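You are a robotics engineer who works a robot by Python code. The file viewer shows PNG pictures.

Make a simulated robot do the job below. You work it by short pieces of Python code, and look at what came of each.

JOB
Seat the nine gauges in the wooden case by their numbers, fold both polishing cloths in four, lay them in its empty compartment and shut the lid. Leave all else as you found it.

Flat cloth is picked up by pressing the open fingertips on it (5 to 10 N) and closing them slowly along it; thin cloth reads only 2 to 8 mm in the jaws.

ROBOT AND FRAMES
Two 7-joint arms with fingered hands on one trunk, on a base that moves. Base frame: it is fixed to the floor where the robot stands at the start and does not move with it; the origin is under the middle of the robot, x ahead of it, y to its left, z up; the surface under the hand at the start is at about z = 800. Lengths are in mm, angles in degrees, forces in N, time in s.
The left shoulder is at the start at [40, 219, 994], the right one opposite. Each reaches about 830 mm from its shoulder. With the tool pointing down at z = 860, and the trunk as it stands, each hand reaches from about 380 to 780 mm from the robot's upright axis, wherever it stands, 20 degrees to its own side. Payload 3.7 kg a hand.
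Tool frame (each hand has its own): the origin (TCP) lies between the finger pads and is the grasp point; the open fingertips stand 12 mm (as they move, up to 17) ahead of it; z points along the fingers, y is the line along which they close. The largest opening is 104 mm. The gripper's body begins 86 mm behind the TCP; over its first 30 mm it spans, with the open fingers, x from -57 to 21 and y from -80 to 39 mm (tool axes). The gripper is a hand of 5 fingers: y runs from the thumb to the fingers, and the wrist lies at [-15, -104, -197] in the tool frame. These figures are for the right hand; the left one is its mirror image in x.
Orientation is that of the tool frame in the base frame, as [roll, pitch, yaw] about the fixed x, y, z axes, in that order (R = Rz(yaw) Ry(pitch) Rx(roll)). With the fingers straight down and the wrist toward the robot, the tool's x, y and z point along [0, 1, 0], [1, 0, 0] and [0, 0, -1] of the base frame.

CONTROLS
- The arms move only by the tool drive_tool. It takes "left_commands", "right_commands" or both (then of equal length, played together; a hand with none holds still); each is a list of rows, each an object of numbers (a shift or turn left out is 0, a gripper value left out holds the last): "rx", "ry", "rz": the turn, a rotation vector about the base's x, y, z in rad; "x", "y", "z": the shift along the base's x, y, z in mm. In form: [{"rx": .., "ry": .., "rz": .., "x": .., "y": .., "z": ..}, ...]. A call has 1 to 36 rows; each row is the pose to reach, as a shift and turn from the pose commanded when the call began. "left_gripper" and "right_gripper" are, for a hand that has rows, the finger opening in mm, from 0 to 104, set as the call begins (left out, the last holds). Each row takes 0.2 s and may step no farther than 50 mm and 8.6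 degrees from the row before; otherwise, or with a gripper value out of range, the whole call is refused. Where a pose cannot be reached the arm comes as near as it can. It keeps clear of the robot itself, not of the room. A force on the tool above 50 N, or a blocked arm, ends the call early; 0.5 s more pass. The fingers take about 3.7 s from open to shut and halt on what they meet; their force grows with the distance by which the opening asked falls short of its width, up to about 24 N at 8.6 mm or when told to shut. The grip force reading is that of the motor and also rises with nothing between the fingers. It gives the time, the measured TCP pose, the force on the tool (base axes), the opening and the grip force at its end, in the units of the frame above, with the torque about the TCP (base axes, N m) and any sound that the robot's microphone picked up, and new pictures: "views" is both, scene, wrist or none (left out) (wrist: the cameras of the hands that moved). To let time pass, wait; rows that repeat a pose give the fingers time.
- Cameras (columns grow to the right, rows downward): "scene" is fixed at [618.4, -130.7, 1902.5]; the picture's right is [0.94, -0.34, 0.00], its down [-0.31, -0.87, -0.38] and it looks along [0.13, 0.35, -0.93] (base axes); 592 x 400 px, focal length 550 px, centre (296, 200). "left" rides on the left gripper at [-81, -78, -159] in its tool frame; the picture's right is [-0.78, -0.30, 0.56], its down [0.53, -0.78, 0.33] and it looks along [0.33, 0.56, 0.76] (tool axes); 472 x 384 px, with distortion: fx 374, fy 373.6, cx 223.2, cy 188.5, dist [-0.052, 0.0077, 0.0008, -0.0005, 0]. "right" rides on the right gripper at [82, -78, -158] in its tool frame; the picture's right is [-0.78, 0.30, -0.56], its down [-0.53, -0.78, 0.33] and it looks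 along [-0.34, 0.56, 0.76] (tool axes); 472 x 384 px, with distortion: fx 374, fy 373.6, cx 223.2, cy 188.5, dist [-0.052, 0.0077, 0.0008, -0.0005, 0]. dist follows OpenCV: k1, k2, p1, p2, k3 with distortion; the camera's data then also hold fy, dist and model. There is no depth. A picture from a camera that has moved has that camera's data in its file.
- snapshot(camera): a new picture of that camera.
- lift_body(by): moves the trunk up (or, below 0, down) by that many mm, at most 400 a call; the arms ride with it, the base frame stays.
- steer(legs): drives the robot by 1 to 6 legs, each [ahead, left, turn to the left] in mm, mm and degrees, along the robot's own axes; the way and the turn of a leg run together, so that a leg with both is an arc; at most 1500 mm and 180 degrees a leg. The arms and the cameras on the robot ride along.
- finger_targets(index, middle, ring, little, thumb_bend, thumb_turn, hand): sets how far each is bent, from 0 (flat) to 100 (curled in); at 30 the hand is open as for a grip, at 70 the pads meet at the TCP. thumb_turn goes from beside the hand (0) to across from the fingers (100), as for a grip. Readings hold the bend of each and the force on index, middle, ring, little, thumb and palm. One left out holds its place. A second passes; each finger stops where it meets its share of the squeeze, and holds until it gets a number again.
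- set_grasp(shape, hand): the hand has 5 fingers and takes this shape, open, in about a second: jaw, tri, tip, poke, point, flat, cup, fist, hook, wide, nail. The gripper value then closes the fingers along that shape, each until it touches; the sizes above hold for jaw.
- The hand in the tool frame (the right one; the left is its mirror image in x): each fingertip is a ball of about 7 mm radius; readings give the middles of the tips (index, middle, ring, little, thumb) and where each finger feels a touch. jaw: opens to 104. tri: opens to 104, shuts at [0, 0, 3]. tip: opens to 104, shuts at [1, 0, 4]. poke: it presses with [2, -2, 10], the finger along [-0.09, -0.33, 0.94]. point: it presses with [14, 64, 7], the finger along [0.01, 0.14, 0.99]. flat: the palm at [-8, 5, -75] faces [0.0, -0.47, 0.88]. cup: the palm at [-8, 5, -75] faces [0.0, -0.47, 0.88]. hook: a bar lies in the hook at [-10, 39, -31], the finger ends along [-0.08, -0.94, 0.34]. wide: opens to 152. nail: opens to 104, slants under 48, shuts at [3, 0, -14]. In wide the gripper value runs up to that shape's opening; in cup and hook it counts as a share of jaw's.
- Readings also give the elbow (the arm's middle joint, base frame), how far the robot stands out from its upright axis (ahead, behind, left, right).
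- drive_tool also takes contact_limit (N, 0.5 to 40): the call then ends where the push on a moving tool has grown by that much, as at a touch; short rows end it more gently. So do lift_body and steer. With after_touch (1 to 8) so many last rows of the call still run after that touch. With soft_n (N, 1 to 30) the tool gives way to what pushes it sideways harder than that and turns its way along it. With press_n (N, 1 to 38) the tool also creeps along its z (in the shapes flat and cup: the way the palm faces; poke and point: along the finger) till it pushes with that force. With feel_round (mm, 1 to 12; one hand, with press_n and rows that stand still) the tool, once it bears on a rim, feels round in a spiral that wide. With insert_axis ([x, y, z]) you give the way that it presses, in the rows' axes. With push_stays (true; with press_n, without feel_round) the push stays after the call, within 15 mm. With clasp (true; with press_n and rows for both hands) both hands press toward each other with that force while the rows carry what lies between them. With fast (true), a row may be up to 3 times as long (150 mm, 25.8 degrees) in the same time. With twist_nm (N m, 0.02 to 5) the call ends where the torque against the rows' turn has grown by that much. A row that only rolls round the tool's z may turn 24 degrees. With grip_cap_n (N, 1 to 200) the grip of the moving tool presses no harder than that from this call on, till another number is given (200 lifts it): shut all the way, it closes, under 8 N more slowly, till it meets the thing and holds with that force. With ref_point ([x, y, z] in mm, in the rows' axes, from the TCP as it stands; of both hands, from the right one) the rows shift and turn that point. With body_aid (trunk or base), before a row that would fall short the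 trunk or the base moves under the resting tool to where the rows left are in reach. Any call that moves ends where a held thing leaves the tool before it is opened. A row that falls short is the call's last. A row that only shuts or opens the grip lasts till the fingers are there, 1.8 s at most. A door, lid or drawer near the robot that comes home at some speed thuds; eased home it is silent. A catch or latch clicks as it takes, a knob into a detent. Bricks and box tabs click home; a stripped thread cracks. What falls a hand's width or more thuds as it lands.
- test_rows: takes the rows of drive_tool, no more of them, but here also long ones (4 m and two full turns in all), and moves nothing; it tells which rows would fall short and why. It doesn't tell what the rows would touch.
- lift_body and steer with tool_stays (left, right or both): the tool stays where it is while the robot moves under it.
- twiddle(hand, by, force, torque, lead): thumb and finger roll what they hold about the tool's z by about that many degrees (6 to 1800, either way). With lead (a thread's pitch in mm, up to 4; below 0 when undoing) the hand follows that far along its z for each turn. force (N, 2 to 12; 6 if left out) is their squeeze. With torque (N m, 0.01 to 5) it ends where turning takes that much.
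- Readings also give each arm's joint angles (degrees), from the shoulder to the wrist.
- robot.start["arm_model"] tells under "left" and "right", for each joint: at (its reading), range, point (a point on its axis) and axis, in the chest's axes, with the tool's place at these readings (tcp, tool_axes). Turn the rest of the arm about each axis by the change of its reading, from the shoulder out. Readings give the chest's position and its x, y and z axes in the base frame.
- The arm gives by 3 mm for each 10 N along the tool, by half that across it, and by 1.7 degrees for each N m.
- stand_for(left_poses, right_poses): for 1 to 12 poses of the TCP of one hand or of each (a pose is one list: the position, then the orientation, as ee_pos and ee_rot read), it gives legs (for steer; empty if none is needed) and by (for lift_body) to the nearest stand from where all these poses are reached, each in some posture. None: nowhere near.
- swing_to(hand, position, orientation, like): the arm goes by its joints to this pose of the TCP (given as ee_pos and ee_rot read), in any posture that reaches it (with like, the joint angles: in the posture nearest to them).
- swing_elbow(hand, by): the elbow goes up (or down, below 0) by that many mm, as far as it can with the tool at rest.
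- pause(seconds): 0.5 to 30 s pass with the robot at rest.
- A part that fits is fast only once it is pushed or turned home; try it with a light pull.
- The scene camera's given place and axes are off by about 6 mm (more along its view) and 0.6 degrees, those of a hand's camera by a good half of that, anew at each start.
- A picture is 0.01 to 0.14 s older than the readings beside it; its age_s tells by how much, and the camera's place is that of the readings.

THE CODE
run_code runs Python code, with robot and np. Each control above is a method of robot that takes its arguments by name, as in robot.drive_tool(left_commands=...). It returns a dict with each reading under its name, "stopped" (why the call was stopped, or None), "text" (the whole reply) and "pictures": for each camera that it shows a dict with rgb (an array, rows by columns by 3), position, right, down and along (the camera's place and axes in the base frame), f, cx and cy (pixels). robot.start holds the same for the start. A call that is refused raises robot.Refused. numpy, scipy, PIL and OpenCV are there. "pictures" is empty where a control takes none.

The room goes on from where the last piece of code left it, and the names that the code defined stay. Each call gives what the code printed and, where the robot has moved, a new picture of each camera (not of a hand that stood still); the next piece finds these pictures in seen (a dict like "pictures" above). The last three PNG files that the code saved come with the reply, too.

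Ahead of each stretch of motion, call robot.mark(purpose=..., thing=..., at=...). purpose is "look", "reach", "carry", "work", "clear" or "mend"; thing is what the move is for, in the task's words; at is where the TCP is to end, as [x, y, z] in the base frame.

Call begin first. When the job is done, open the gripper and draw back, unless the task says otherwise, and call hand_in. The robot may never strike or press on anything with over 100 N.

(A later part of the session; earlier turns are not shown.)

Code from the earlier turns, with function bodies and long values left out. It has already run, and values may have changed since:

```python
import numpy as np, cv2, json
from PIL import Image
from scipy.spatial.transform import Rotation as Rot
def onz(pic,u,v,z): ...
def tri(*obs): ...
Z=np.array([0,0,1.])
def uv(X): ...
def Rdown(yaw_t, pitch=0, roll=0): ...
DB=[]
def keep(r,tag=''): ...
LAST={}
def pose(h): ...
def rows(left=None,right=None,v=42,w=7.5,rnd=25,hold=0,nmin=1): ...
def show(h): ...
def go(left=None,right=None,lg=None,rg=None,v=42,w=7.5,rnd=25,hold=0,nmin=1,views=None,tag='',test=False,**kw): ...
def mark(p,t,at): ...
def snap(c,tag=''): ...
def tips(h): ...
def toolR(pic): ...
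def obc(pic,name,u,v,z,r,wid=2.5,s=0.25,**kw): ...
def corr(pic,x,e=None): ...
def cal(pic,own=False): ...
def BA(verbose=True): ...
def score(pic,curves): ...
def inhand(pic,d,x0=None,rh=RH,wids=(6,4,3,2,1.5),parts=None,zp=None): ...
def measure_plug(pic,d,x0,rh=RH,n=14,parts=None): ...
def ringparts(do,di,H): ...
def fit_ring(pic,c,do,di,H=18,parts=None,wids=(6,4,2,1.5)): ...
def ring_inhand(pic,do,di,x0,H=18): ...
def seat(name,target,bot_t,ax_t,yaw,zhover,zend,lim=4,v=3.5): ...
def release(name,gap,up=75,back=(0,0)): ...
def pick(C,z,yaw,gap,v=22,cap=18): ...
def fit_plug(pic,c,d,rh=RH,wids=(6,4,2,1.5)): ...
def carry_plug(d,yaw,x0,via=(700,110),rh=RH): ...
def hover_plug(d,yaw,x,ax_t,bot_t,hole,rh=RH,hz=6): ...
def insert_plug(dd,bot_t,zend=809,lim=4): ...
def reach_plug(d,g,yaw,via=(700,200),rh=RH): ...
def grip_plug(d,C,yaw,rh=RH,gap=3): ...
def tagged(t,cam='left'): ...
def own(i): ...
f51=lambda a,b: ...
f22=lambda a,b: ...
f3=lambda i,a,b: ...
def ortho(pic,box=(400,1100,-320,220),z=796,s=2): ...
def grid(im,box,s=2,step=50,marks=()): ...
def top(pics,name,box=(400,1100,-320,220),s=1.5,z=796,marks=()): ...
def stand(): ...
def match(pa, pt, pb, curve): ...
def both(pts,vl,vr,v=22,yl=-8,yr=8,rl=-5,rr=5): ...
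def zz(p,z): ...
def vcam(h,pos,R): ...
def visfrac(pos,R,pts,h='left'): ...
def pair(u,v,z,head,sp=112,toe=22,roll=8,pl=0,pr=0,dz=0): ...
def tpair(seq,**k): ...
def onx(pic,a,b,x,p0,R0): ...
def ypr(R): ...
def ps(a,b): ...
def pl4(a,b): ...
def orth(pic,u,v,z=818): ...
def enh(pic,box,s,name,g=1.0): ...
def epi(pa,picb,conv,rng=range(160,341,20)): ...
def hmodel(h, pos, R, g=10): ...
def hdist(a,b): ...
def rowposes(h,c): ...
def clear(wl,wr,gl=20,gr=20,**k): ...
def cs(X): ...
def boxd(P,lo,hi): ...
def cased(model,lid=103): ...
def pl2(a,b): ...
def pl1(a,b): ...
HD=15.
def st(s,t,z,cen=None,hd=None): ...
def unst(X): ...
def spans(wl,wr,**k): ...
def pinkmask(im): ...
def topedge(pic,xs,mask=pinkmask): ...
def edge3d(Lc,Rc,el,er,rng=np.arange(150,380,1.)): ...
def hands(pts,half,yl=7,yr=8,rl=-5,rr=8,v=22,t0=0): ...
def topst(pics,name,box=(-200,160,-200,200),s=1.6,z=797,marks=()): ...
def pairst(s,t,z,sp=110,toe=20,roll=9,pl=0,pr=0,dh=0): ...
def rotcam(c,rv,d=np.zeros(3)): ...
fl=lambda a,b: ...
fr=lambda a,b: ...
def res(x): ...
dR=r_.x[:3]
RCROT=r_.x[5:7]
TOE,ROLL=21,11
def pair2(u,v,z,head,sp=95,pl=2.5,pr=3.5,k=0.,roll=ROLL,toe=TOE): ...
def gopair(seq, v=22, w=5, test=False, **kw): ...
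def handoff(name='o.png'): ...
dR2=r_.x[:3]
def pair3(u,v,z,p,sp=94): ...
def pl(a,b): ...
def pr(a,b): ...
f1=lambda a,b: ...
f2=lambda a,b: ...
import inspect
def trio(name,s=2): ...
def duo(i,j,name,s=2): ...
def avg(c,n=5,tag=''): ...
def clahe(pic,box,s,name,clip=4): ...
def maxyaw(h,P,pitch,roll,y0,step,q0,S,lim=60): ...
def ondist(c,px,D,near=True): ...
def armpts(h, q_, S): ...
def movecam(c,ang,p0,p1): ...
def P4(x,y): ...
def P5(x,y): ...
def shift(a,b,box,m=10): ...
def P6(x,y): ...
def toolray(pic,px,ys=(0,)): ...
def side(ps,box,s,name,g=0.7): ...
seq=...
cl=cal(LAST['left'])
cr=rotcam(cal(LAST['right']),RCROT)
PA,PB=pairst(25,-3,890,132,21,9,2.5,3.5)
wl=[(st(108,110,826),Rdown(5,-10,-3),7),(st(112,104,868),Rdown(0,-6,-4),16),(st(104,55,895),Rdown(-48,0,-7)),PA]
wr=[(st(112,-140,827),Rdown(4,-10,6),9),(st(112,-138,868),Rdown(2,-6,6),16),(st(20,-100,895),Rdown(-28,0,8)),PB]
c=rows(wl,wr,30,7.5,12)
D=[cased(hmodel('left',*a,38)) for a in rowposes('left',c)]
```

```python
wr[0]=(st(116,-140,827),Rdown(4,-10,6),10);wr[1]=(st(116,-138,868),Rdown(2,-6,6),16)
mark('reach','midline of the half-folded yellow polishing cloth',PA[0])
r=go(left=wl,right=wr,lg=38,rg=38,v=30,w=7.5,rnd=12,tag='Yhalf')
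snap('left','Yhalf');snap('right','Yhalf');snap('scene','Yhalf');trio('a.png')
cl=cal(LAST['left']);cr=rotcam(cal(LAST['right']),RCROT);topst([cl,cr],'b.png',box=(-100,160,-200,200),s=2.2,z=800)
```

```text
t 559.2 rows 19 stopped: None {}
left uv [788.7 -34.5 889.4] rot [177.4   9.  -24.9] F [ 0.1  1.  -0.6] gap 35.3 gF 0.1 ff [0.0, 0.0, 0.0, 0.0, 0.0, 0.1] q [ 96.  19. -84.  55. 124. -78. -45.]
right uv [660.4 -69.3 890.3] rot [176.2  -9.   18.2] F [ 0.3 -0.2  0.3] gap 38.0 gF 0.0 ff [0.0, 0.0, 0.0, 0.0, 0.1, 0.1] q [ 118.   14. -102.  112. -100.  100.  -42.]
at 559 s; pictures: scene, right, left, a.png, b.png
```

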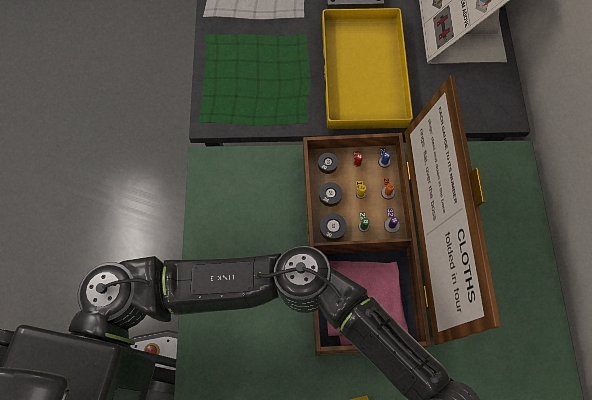

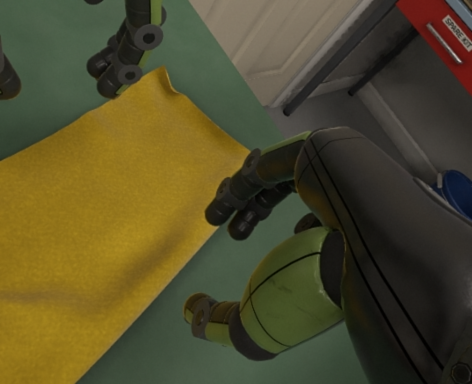

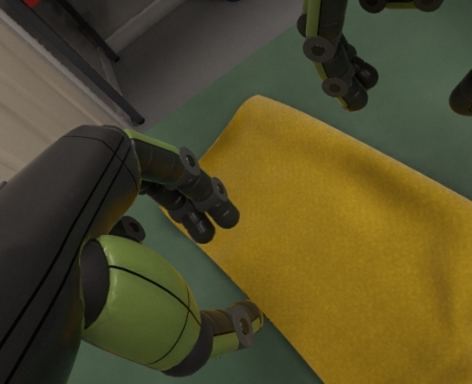

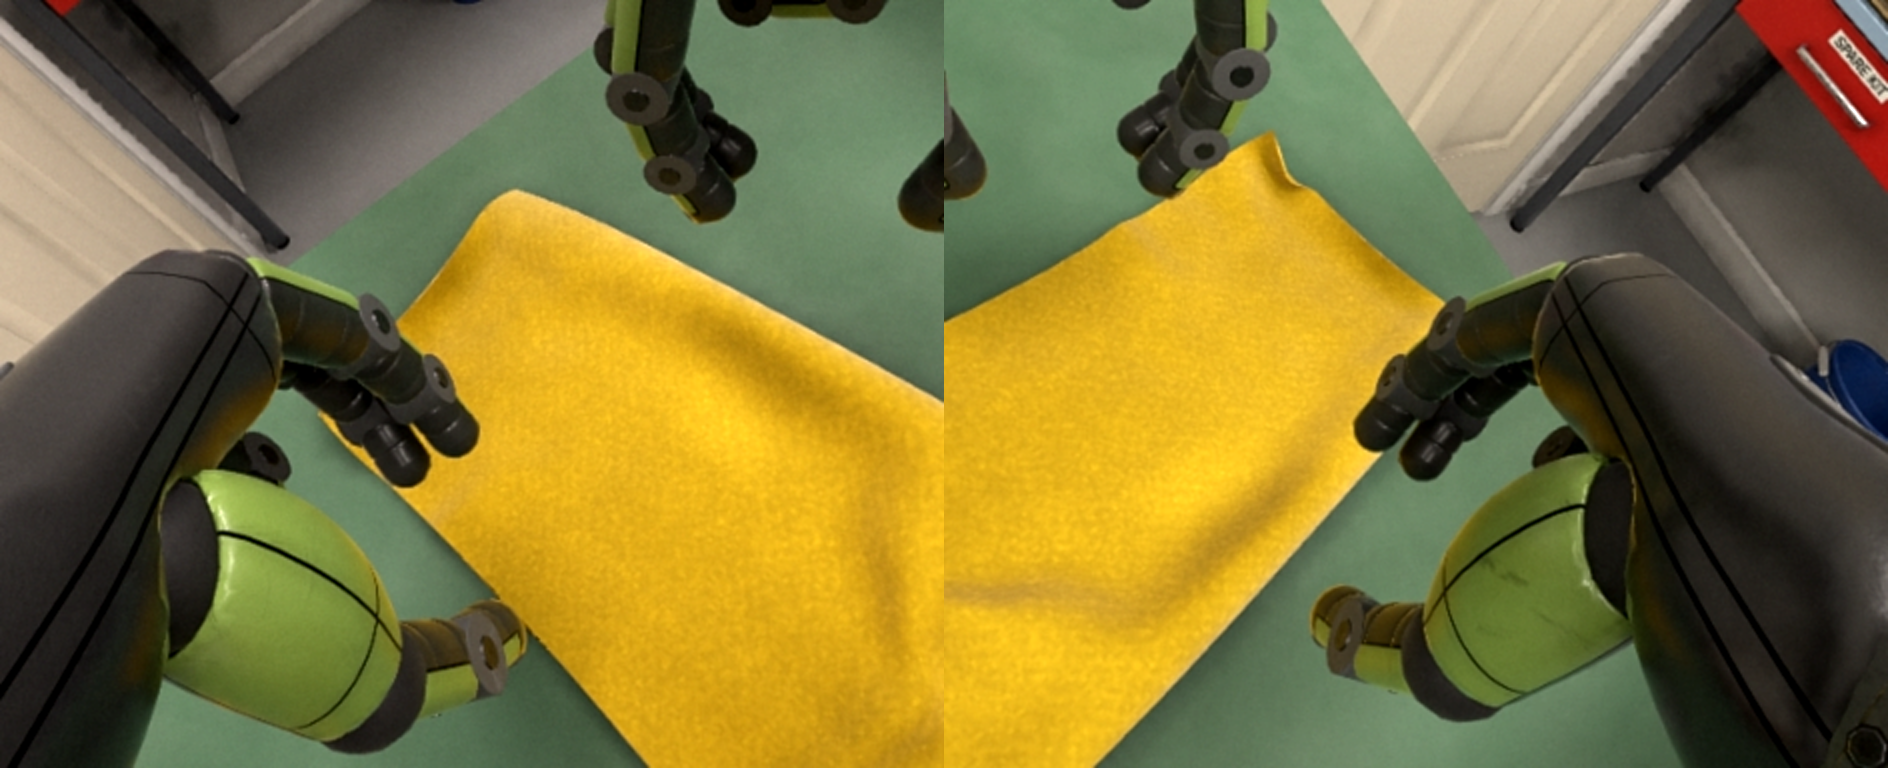

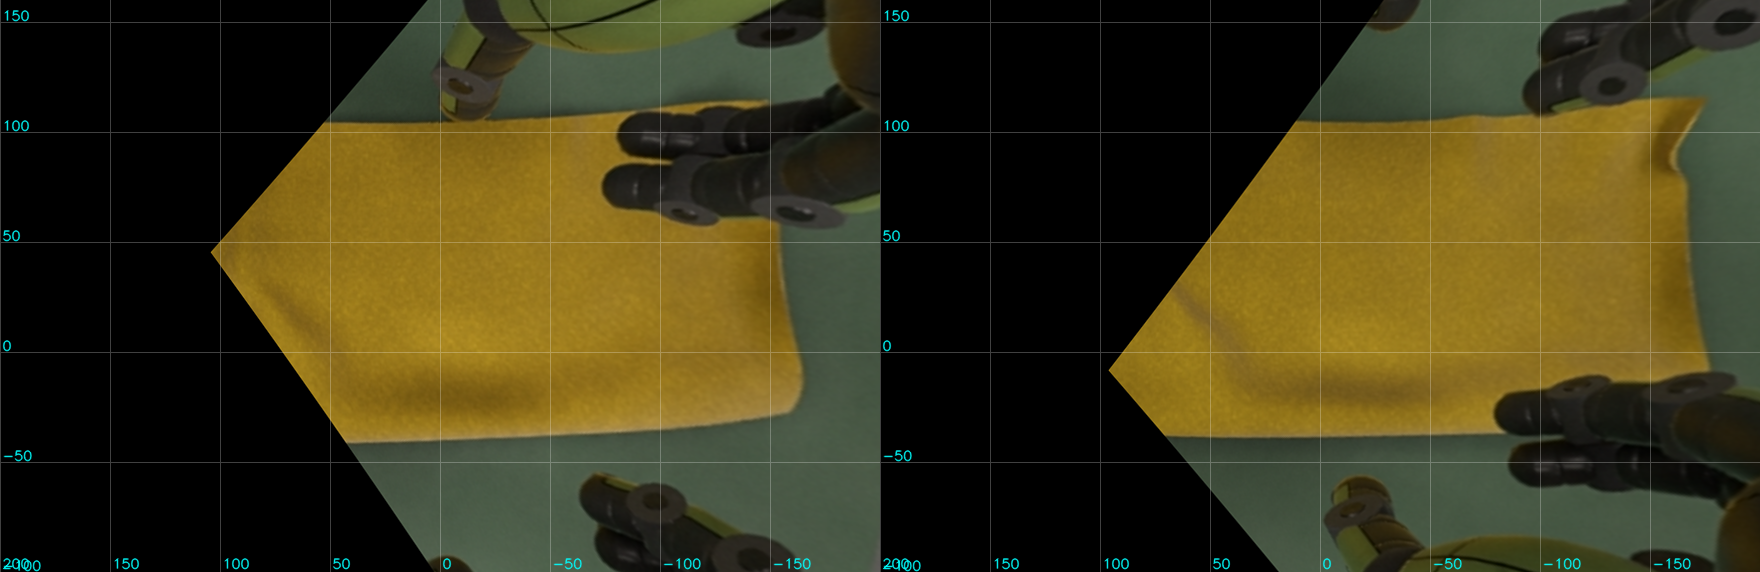

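```python
def multi(ids,box,s,name,g=0.8,cols=3):
    ims=[]
    for i in ids:
        p=DB[i];im=p['rgb'][box[1]:box[3],box[0]:box[2]].astype(np.float32);im=(np.clip(im/np.percentile(im,99.7),0,1)**g*255).astype(np.uint8)
        im=cv2.resize(im,None,fx=s,fy=s,interpolation=cv2.INTER_CUBIC);cv2.putText(im,p['tag']+' '+p['cam'],(5,18),0,0.6,(0,255,255),1);ims.append(im)
    while len(ims)%cols:ims.append(ims[0]*0)
    Image.fromarray(np.vstack([np.hstack(ims[k:k+cols]) for k in range(0,len(ims),cols)])).save(name)
multi([210,209,212,211,215,214,218,217,221,220,224,223],(0,0,472,384),1,'a.png',cols=4)
multi([216,219,222,225,230,238],(240,200,440,384),3,'b.png')
top([cal(DB[230]),cal(LAST['scene'])],'c.png',(600,900,50,420),2.2,812)
```

```text
at 559 s; pictures: a.png, b.png, c.png
```

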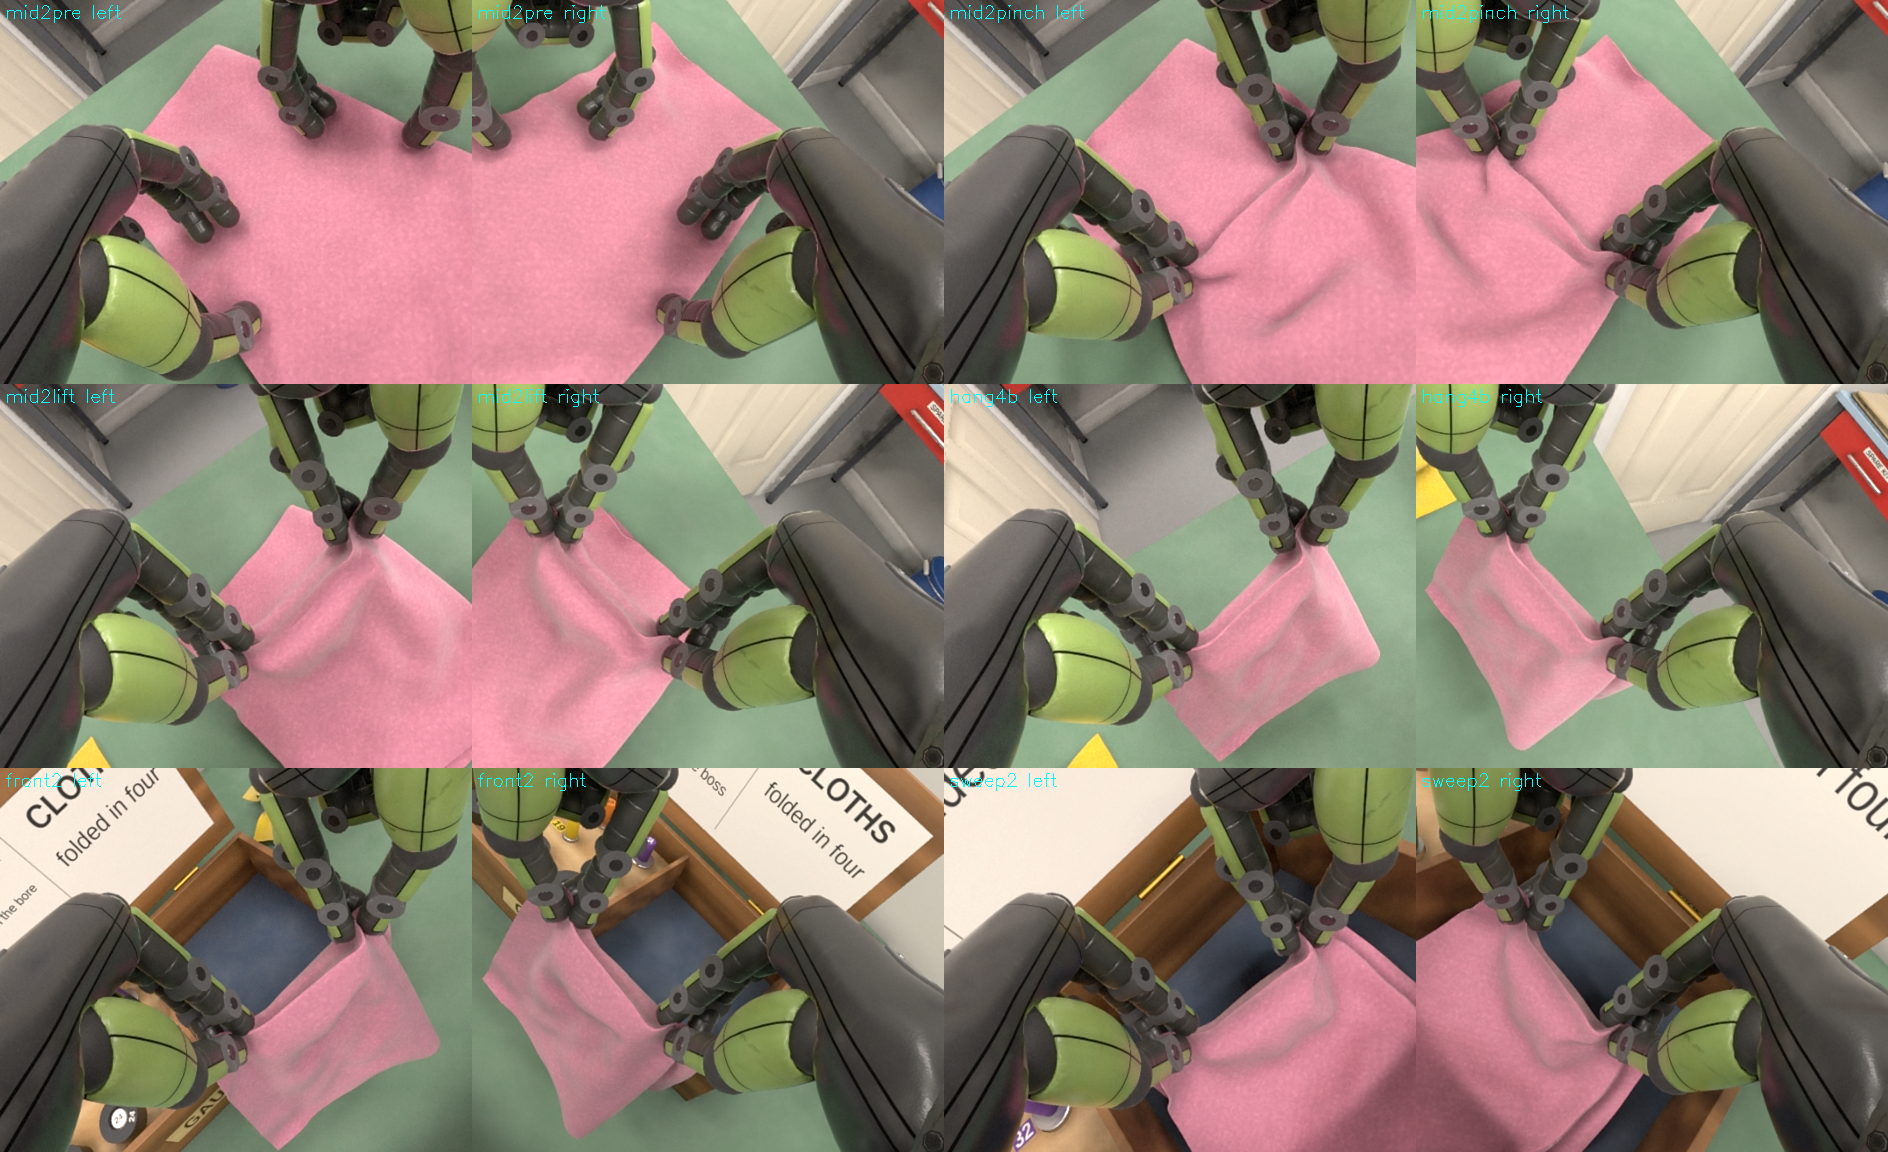

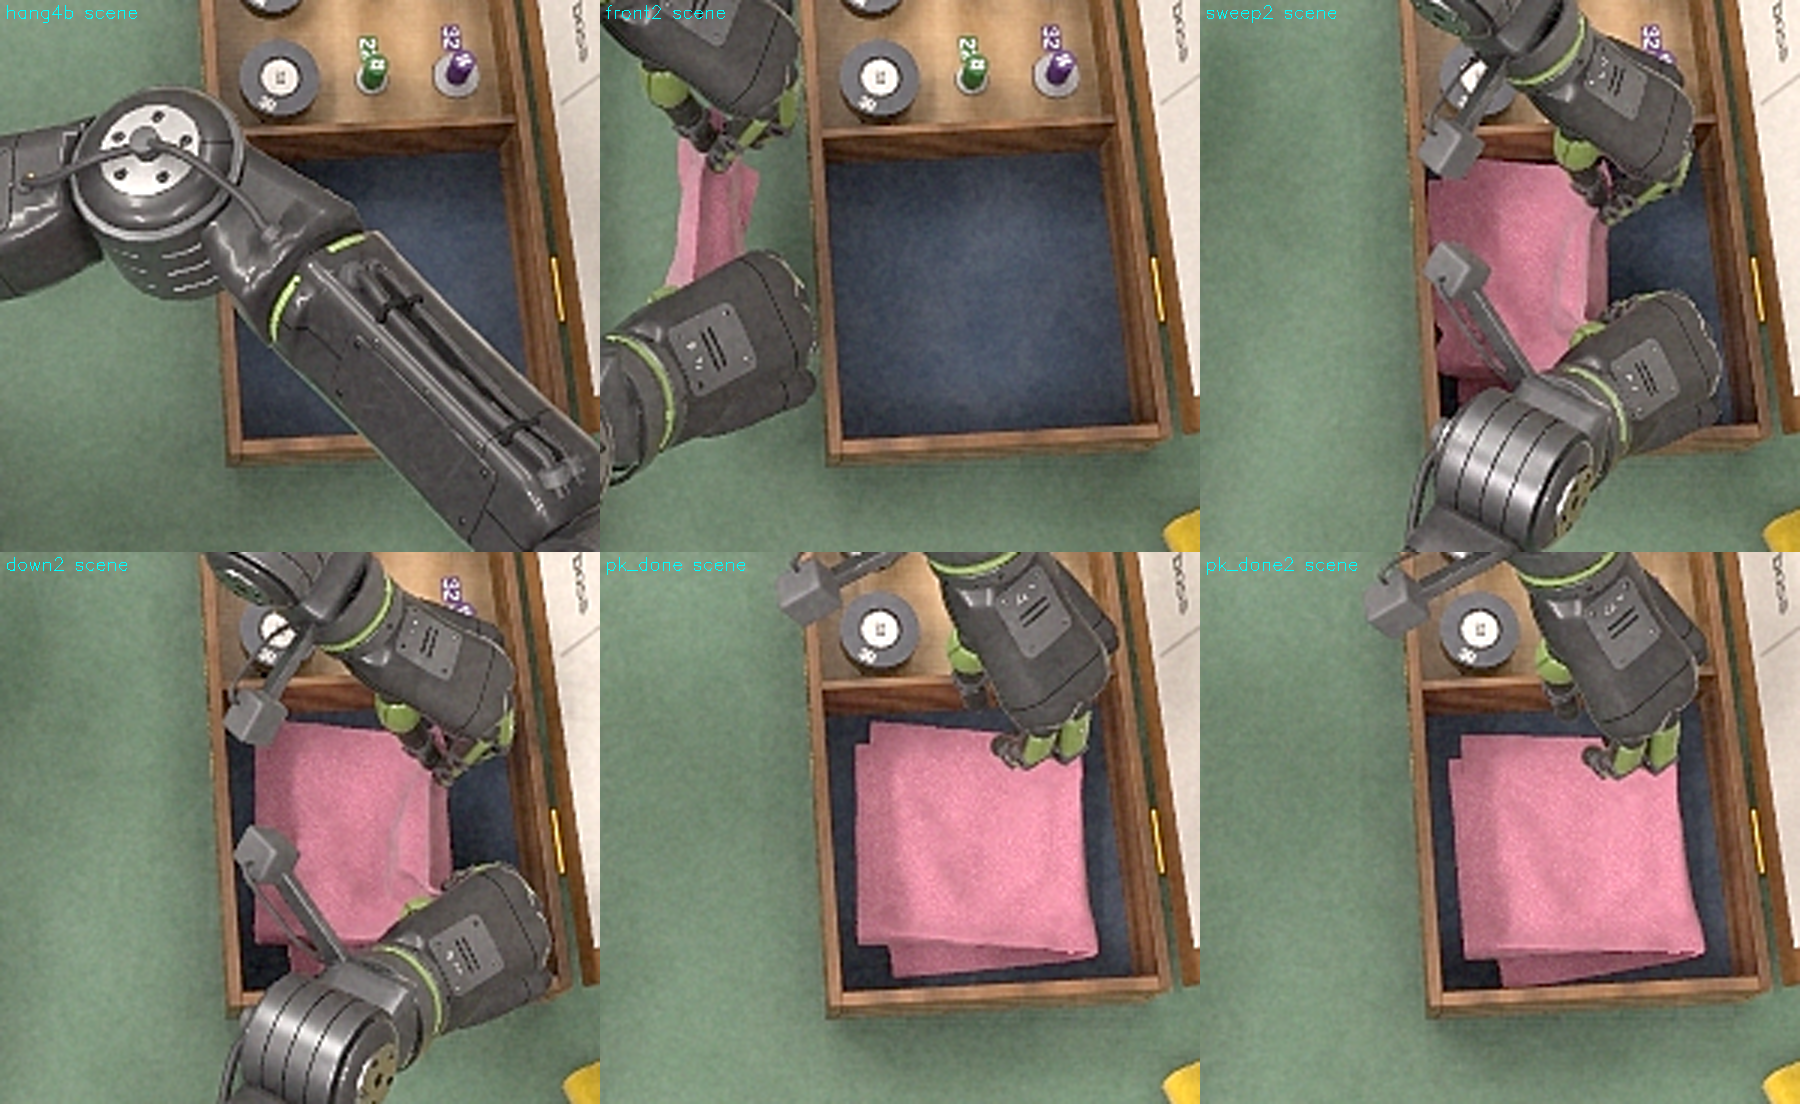

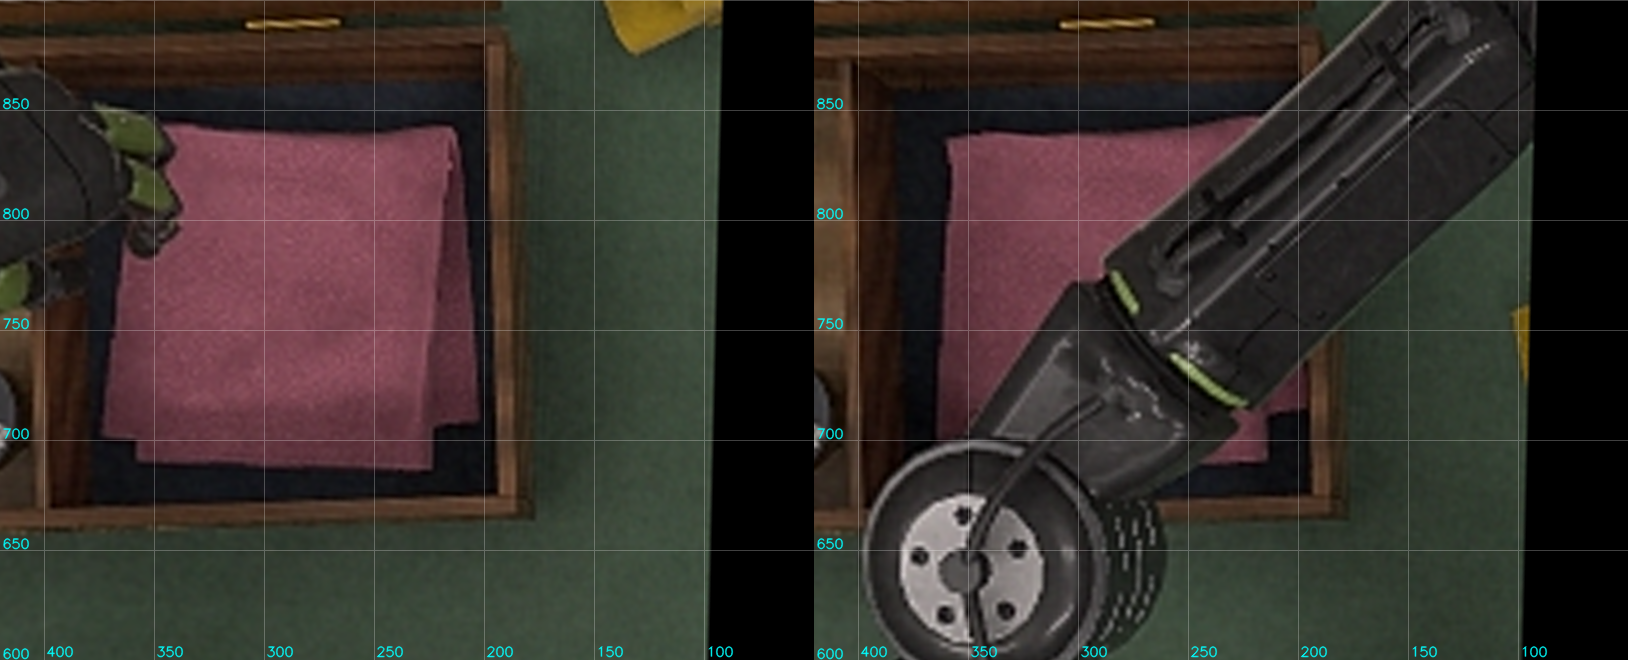

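```python
sc=LAST['scene'];side([[d for d in DB if d.get('tag')=='Ylaid' and d['cam']=='scene'][-1],sc],(330,380,390,400),14,'a.png',1)
topst([cal(sc)],'b.png',box=(0,160,100,200),s=5,z=799)
enh(LAST['left'],(140,80,300,260),5,'c.png')
for n,a,b in [('far right corner',(159.5,206),(164,66)),]:
    X,e=tri((cl,*a),(cr,*b));print(n,unst(X),e,unst(onz(cl,*a,799)),unst(onz(cr,*b,803)))
print(uv(cl['position']),unst(cl['position']),unst(cr['position']))
```

```text
far right corner [ 111.4 -156.8  804.2] [9.3, 9.3] [ 113.8 -149.3  799. ] [ 112.7 -171.3  803. ]
[ 739.    52.5 1052.7] [  65.5   93.8 1052.7] [ -18.8  102.  1056.2]
at 559 s; pictures: a.png, b.png, c.png
```

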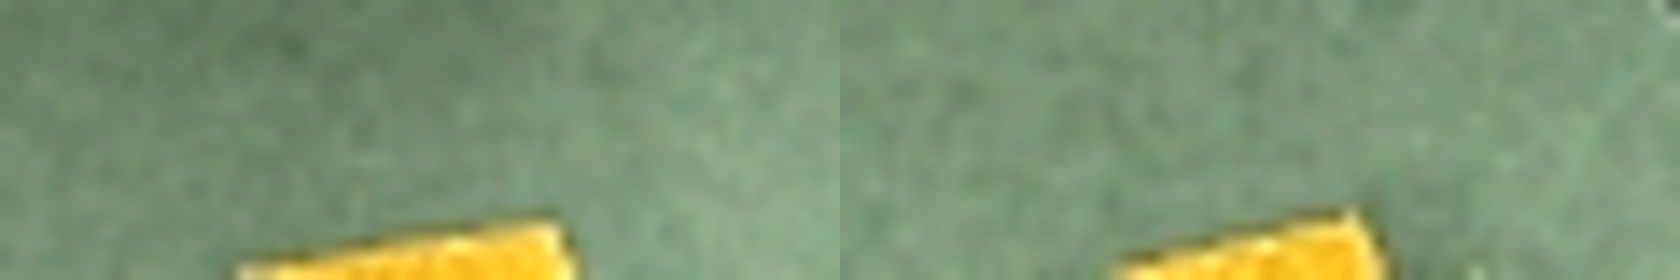

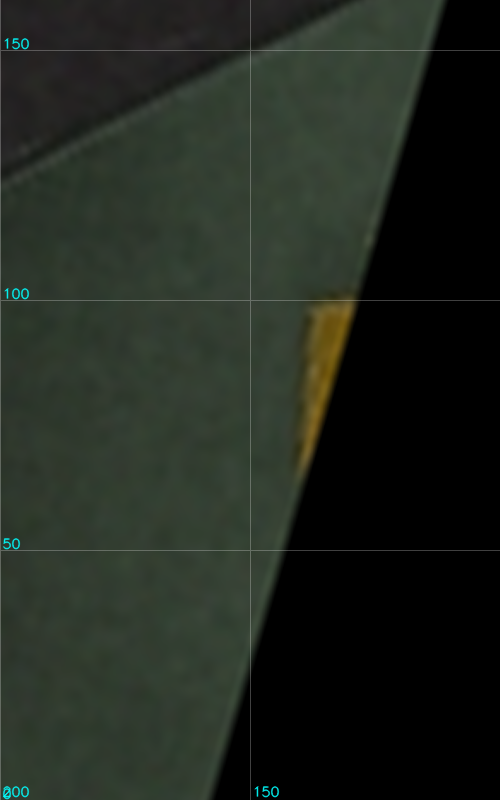

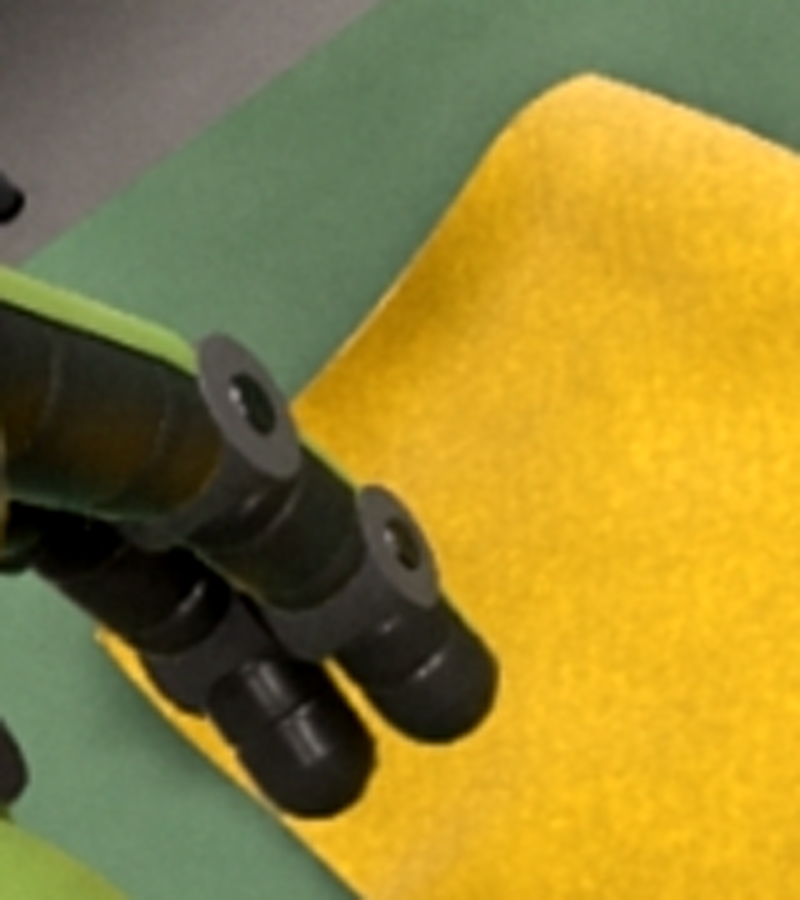

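```python
RLm=Rdown(HD-90-21,2.5,-11);RRm=Rdown(HD-90+21,3.5,11)
wl=[(st(83,0.5,850),RLm),(st(82.5,0.5,819),RLm,10)];wr=[(st(-22,-4,853),RRm),(st(-21.5,-4,823),RRm,10)]
clear(wl,wr,38,38,v=18,w=5)
print(hdist(hmodel('left',*wl[-1],38),hmodel('right',wr[-1][0]+dR,wr[-1][1],38)),hdist(hmodel('left',*wl[-1],4),hmodel('right',wr[-1][0]+dR,wr[-1][1],4)))
pk=lambda i:(np.array(DB[i]['ee'][0]),Rot.from_euler('xyz',DB[i]['ee'][1],degrees=True).as_matrix())
print('pink',hdist(hmodel('left',*pk(210),38),hmodel('right',pk(209)[0]+dR,pk(209)[1],38)),hdist(hmodel('left',*pk(212),4),hmodel('right',pk(211)[0]+dR,pk(211)[1],4)))
mark('reach','midline of the half-folded yellow polishing cloth',wl[-1][0])
r=go(left=wl,right=wr,lg=39,rg=38,v=18,w=5,tag='Ymidpre',views='wrist')
trio('a.png');handoff('b.png')
print([unst(t).round(1) for t in np.array(tips('left'))[[0,1,4]]],[unst(t).round(1) for t in np.array(tips('right'))[[0,1,4]]])
```

```text
hand gap min (np.float64(33.7), 29, 29) rows 7
Traceback (most recent call last):
  File "code215", line 4, in <module>
    print(hdist(hmodel('left',*wl[-1],38),hmodel('right',wr[-1][0]+dR,wr[-1][1],38)),hdist(hmodel('left',*wl[-1],4),hmodel('right',wr[-1][0]+dR,wr[-1][1],4)))
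                ~~~~~~^^^^^^^^^^^^^^^^^^^
TypeError: hmodel() takes from 3 to 4 positional arguments but 5 were given
at 559 s; pictures: none, as the robot has not moved
```

```python
for g in (38,4):print(g,hdist(hmodel('left',*wl[-1][:2],g),hmodel('right',wr[-1][0]+dR,wr[-1][1],g)))
pk=lambda i:(np.array(DB[i]['ee'][0]),Rot.from_euler('xyz',DB[i]['ee'][1],degrees=True).as_matrix())
print('pink',hdist(hmodel('left',*pk(210),38),hmodel('right',pk(209)[0]+dR,pk(209)[1],38)),hdist(hmodel('left',*pk(212),4),hmodel('right',pk(211)[0]+dR,pk(211)[1],4)))
print(hdist(hmodel('left',*pose('left'),38),hmodel('right',*pose('right'),38)))
c=rows(wl,wr,18,5)
print([hdist(hmodel('left',*a,38),hmodel('right',*b,38)) for a,b in zip(rowposes('left',c),rowposes('right',c))])
```

```text
38 (np.float64(31.5), 29, 29)
4 (np.float64(31.5), 29, 29)
pink (np.float64(31.9), 29, 29) (np.float64(26.8), 29, 29)
(np.float64(51.5), 29, 29)
[(np.float64(48.3), 29, 29), (np.float64(42.1), 29, 29), (np.float64(37.0), 29, 29), (np.float64(35.2), 29, 29), (np.float64(34.4), 29, 29), (np.float64(33.9), 29, 29), (np.float64(33.7), 29, 29)]
at 559 s; pictures: none, as the robot has not moved
```

```python
mark('reach','midline of the half-folded yellow polishing cloth',wl[-1][0])
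r=go(left=wl,right=wr,lg=39,rg=38,v=18,w=5,tag='Ymidpre',views='wrist')
trio('a.png');handoff('b.png')
print([unst(t).round(1) for t in np.array(tips('left'))[[0,1,4]]],[unst(t).round(1) for t in np.array(tips('right'))[[0,1,4]]])
```

```text
t 561.0 rows 7 stopped: None {}
left uv [779.5 -33.  819.1] rot [177.4  10.9 -25. ] F [ 0.2  1.3 -0.1] gap 37.3 gF 0.0 ff [0.1, 0.0, 0.0, 0.0, 0.0, 0.0] q [ 89.  21. -86.  59. 123. -72. -46.]
right uv [680.2 -64.1 822.3] rot [176.7 -10.8  18.1] F [ 0.  -0.2  0.1] gap 38.0 gF 0.3 ff [0.0, 0.0, 0.0, 0.0, 0.1, 0.0] q [ 111.   12. -108.  111. -110.   95.  -37.]
[array([ 64.1, -20.2, 818.3]), array([ 81.2, -26.9, 814.6]), array([ 91.9,  25.9, 815.3])] [array([ -4.2, -24.5, 821.9]), array([-19.2, -31.5, 818.8]), array([-30.2,  21.8, 818. ])]
at 561 s; pictures: scene, right, left, a.png, b.png
```

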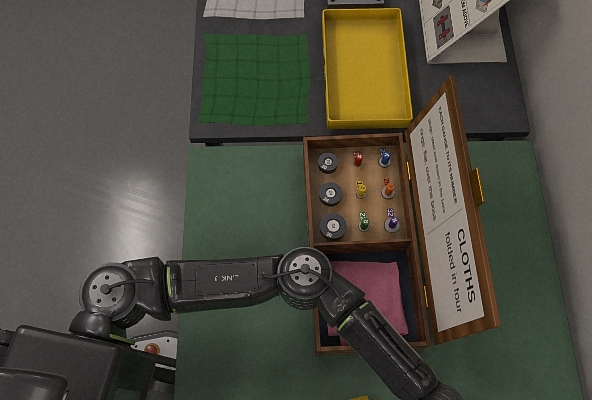

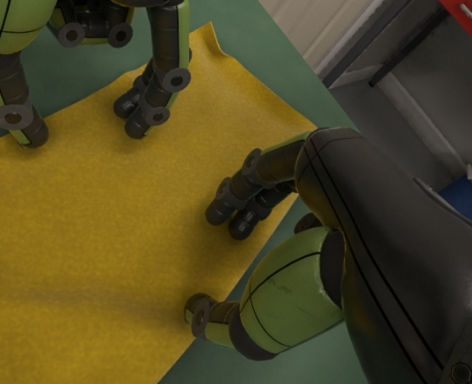

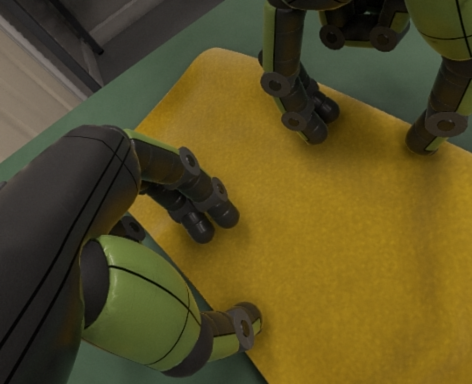

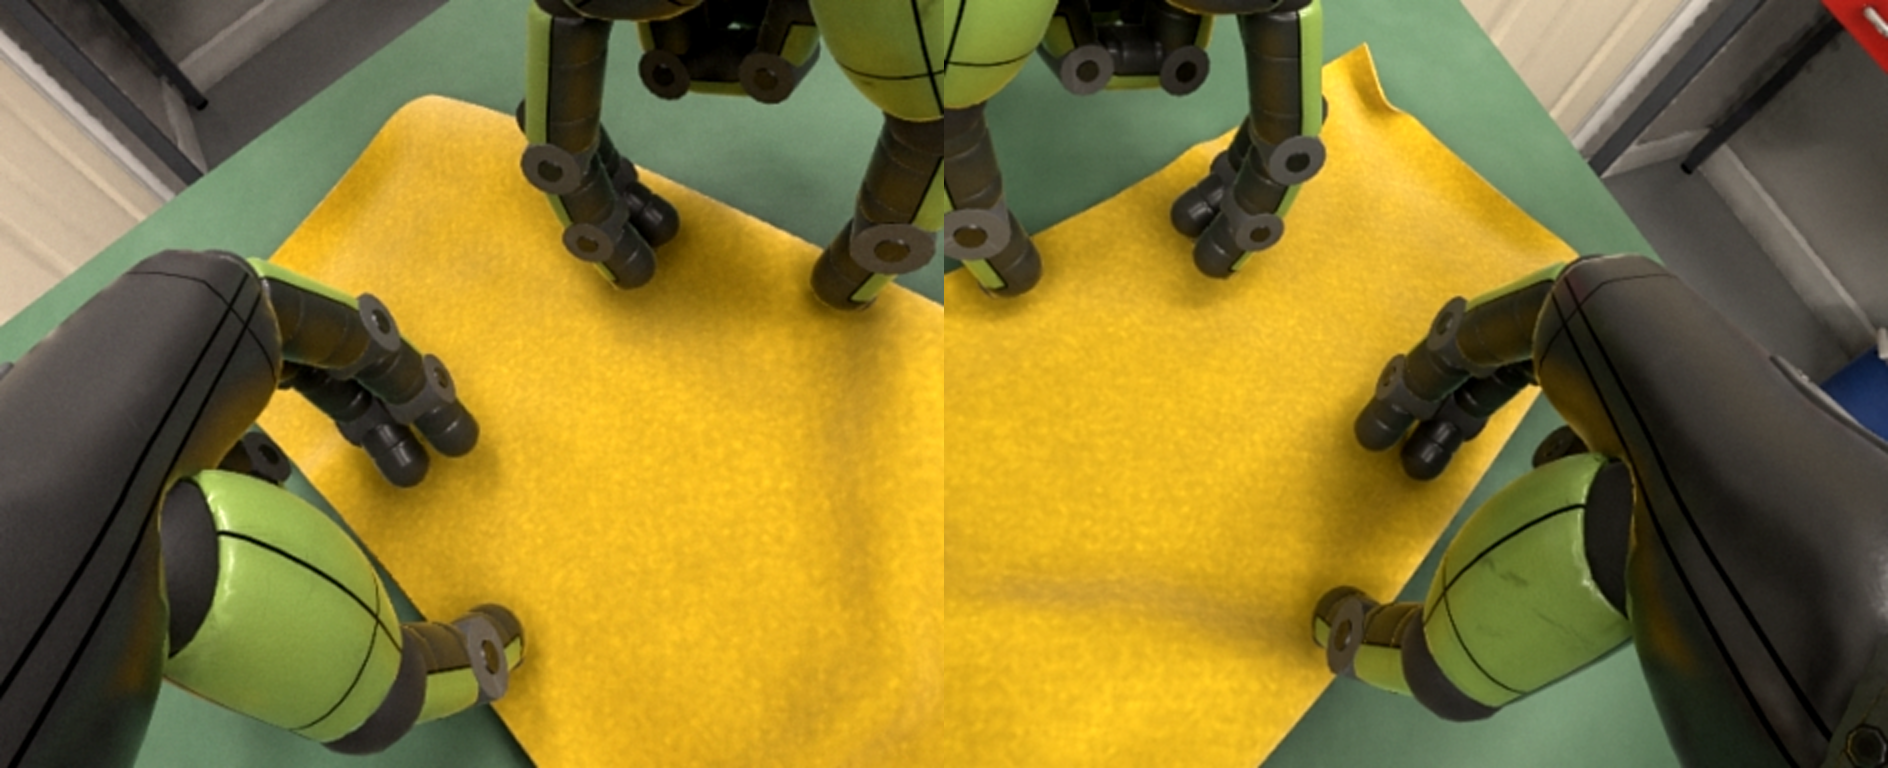

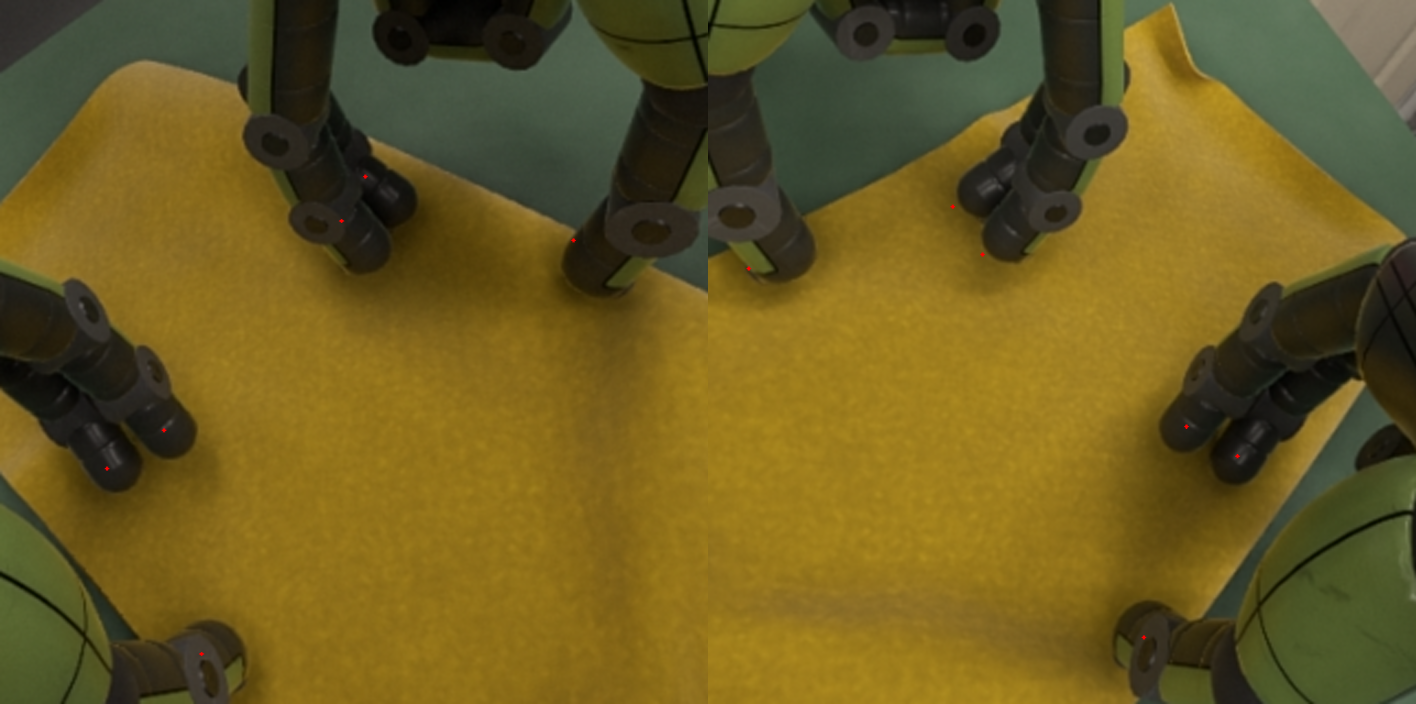

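```python
mark('reach','midline of the half-folded yellow polishing cloth',st(80,0.5,812))
z=[dict(x=0.,y=0.,z=0.)]
r=keep(robot.drive_tool(left_commands=z*6,right_commands=z*6,press_n=5),'');print(r['stopped']);show('left');show('right')
print([unst(t).round(1) for t in np.array(tips('left'))[[0,1,4]]],[unst(t).round(1) for t in np.array(tips('right'))[[0,1,4]]])
r=keep(robot.drive_tool(left_commands=z*9,right_commands=z*9,press_n=5,left_gripper=0,right_gripper=0,grip_cap_n=20,views='wrist'),'Ymidpinch');print(r['stopped']);show('left');show('right')
trio('a.png')
```

```text
None
left uv [777.3 -32.8 811.3] rot [177.6  10.8 -25. ] F [0.9 1.1 4.9] gap 38.3 gF 0.1 ff [0.1, 0.0, 0.0, 0.1, 0.0, 0.0] q [ 88.  21. -86.  59. 122. -72. -46.]
right uv [681.7 -63.4 817.3] rot [176.9 -10.9  18.2] F [-1.3 -0.5  6.8] gap 36.6 gF 0.1 ff [0.0, 0.0, 0.1, 0.0, 0.0, 0.0] q [ 110.   11. -108.  110. -110.   94.  -37.]
[array([ 61.9, -19.4, 810.4]), array([ 79. , -26.1, 806.8]), array([ 89.8,  26.7, 807.6])] [array([ -2.4, -24.1, 816.8]), array([-17.4, -31.2, 813.7]), array([-28.1,  21. , 813.8])]
None
left uv [775.1 -34.6 812.3] rot [177.   11.1 -25.4] F [-6.2  1.6  5.4] gap 0.0 gF 20.1 ff [0.0, 0.1, 0.0, 0.0, 0.0, 0.0] q [ 88.  21. -85.  59. 123. -72. -47.]
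right uv [683.7 -63.  817.2] rot [176.6 -11.1  18.1] F [ 3.4 -0.9  5.9] gap 0.0 gF 20.2 ff [0.0, 0.1, 0.0, 0.1, 0.1, 0.0] q [ 110.   11. -108.  110. -111.   94.  -37.]
at 567 s; pictures: scene, right, left, a.png
```

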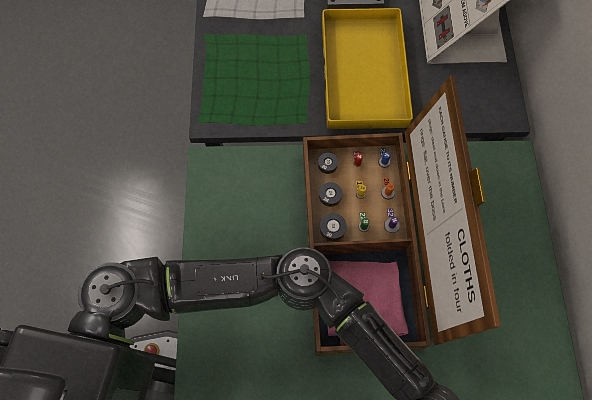

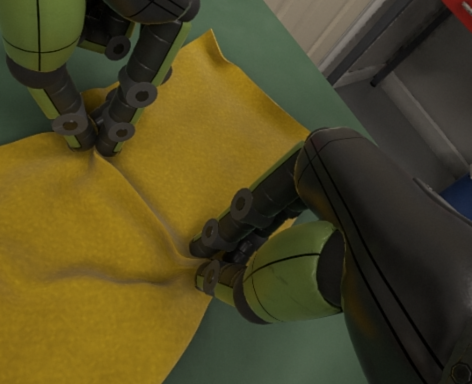

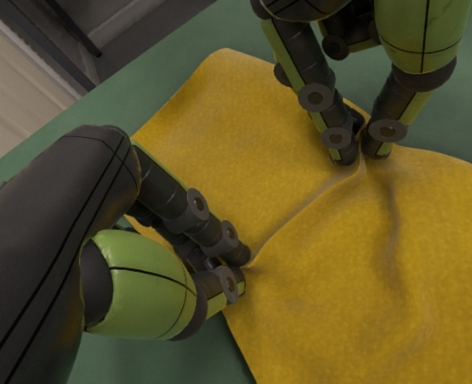

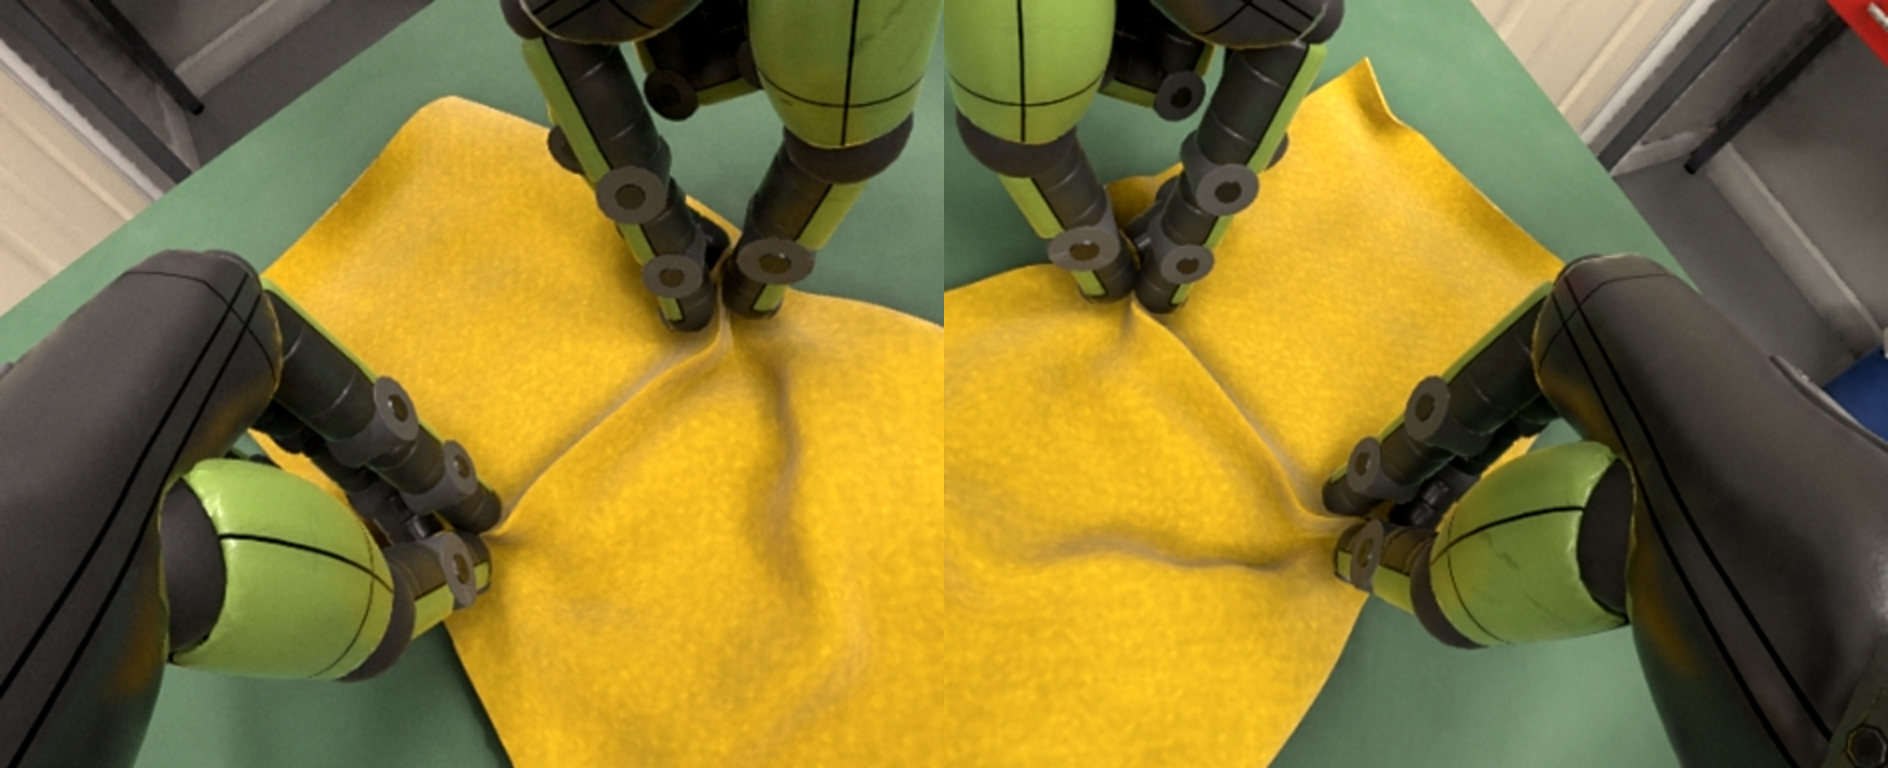

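```python
pl,Rl=pose('left');pr,Rr=pose('right')
mark('work','yellow polishing cloth: second fold, lifted by its midline',pl+Z*80)
r=go(left=[(pl+Z*80,Rl)],right=[(pr+Z*80,Rr)],v=13,tag='Ymidlift',views='wrist')
trio('a.png');print(unst(pose('left')[0]),unst(pose('right')[0]),np.linalg.norm(pose('left')[0]-pose('right')[0]-dR))
```

```text
t 568.7 rows 8 stopped: None {}
left uv [776.2 -33.9 888.1] rot [177.2  11.1 -25.1] F [-2.5  1.3 -0.3] gap 0.0 gF 20.6 ff [0.0, 0.1, 0.1, 0.0, 0.0, 0.0] q [ 96.  20. -84.  57. 125. -78. -43.]
right uv [683.  -63.5 893.2] rot [176.8 -10.9  18.1] F [ 2.5 -0.6  0.1] gap 0.0 gF 19.8 ff [0.0, 0.0, 0.1, 0.1, 0.1, 0.1] q [ 117.   13. -102.  108. -102.   98.  -44.]
[ 79.    0.7 888.1] [-18.6  -3.8 893.2] 95.30181033845564
at 569 s; pictures: scene, right, left, a.png
```

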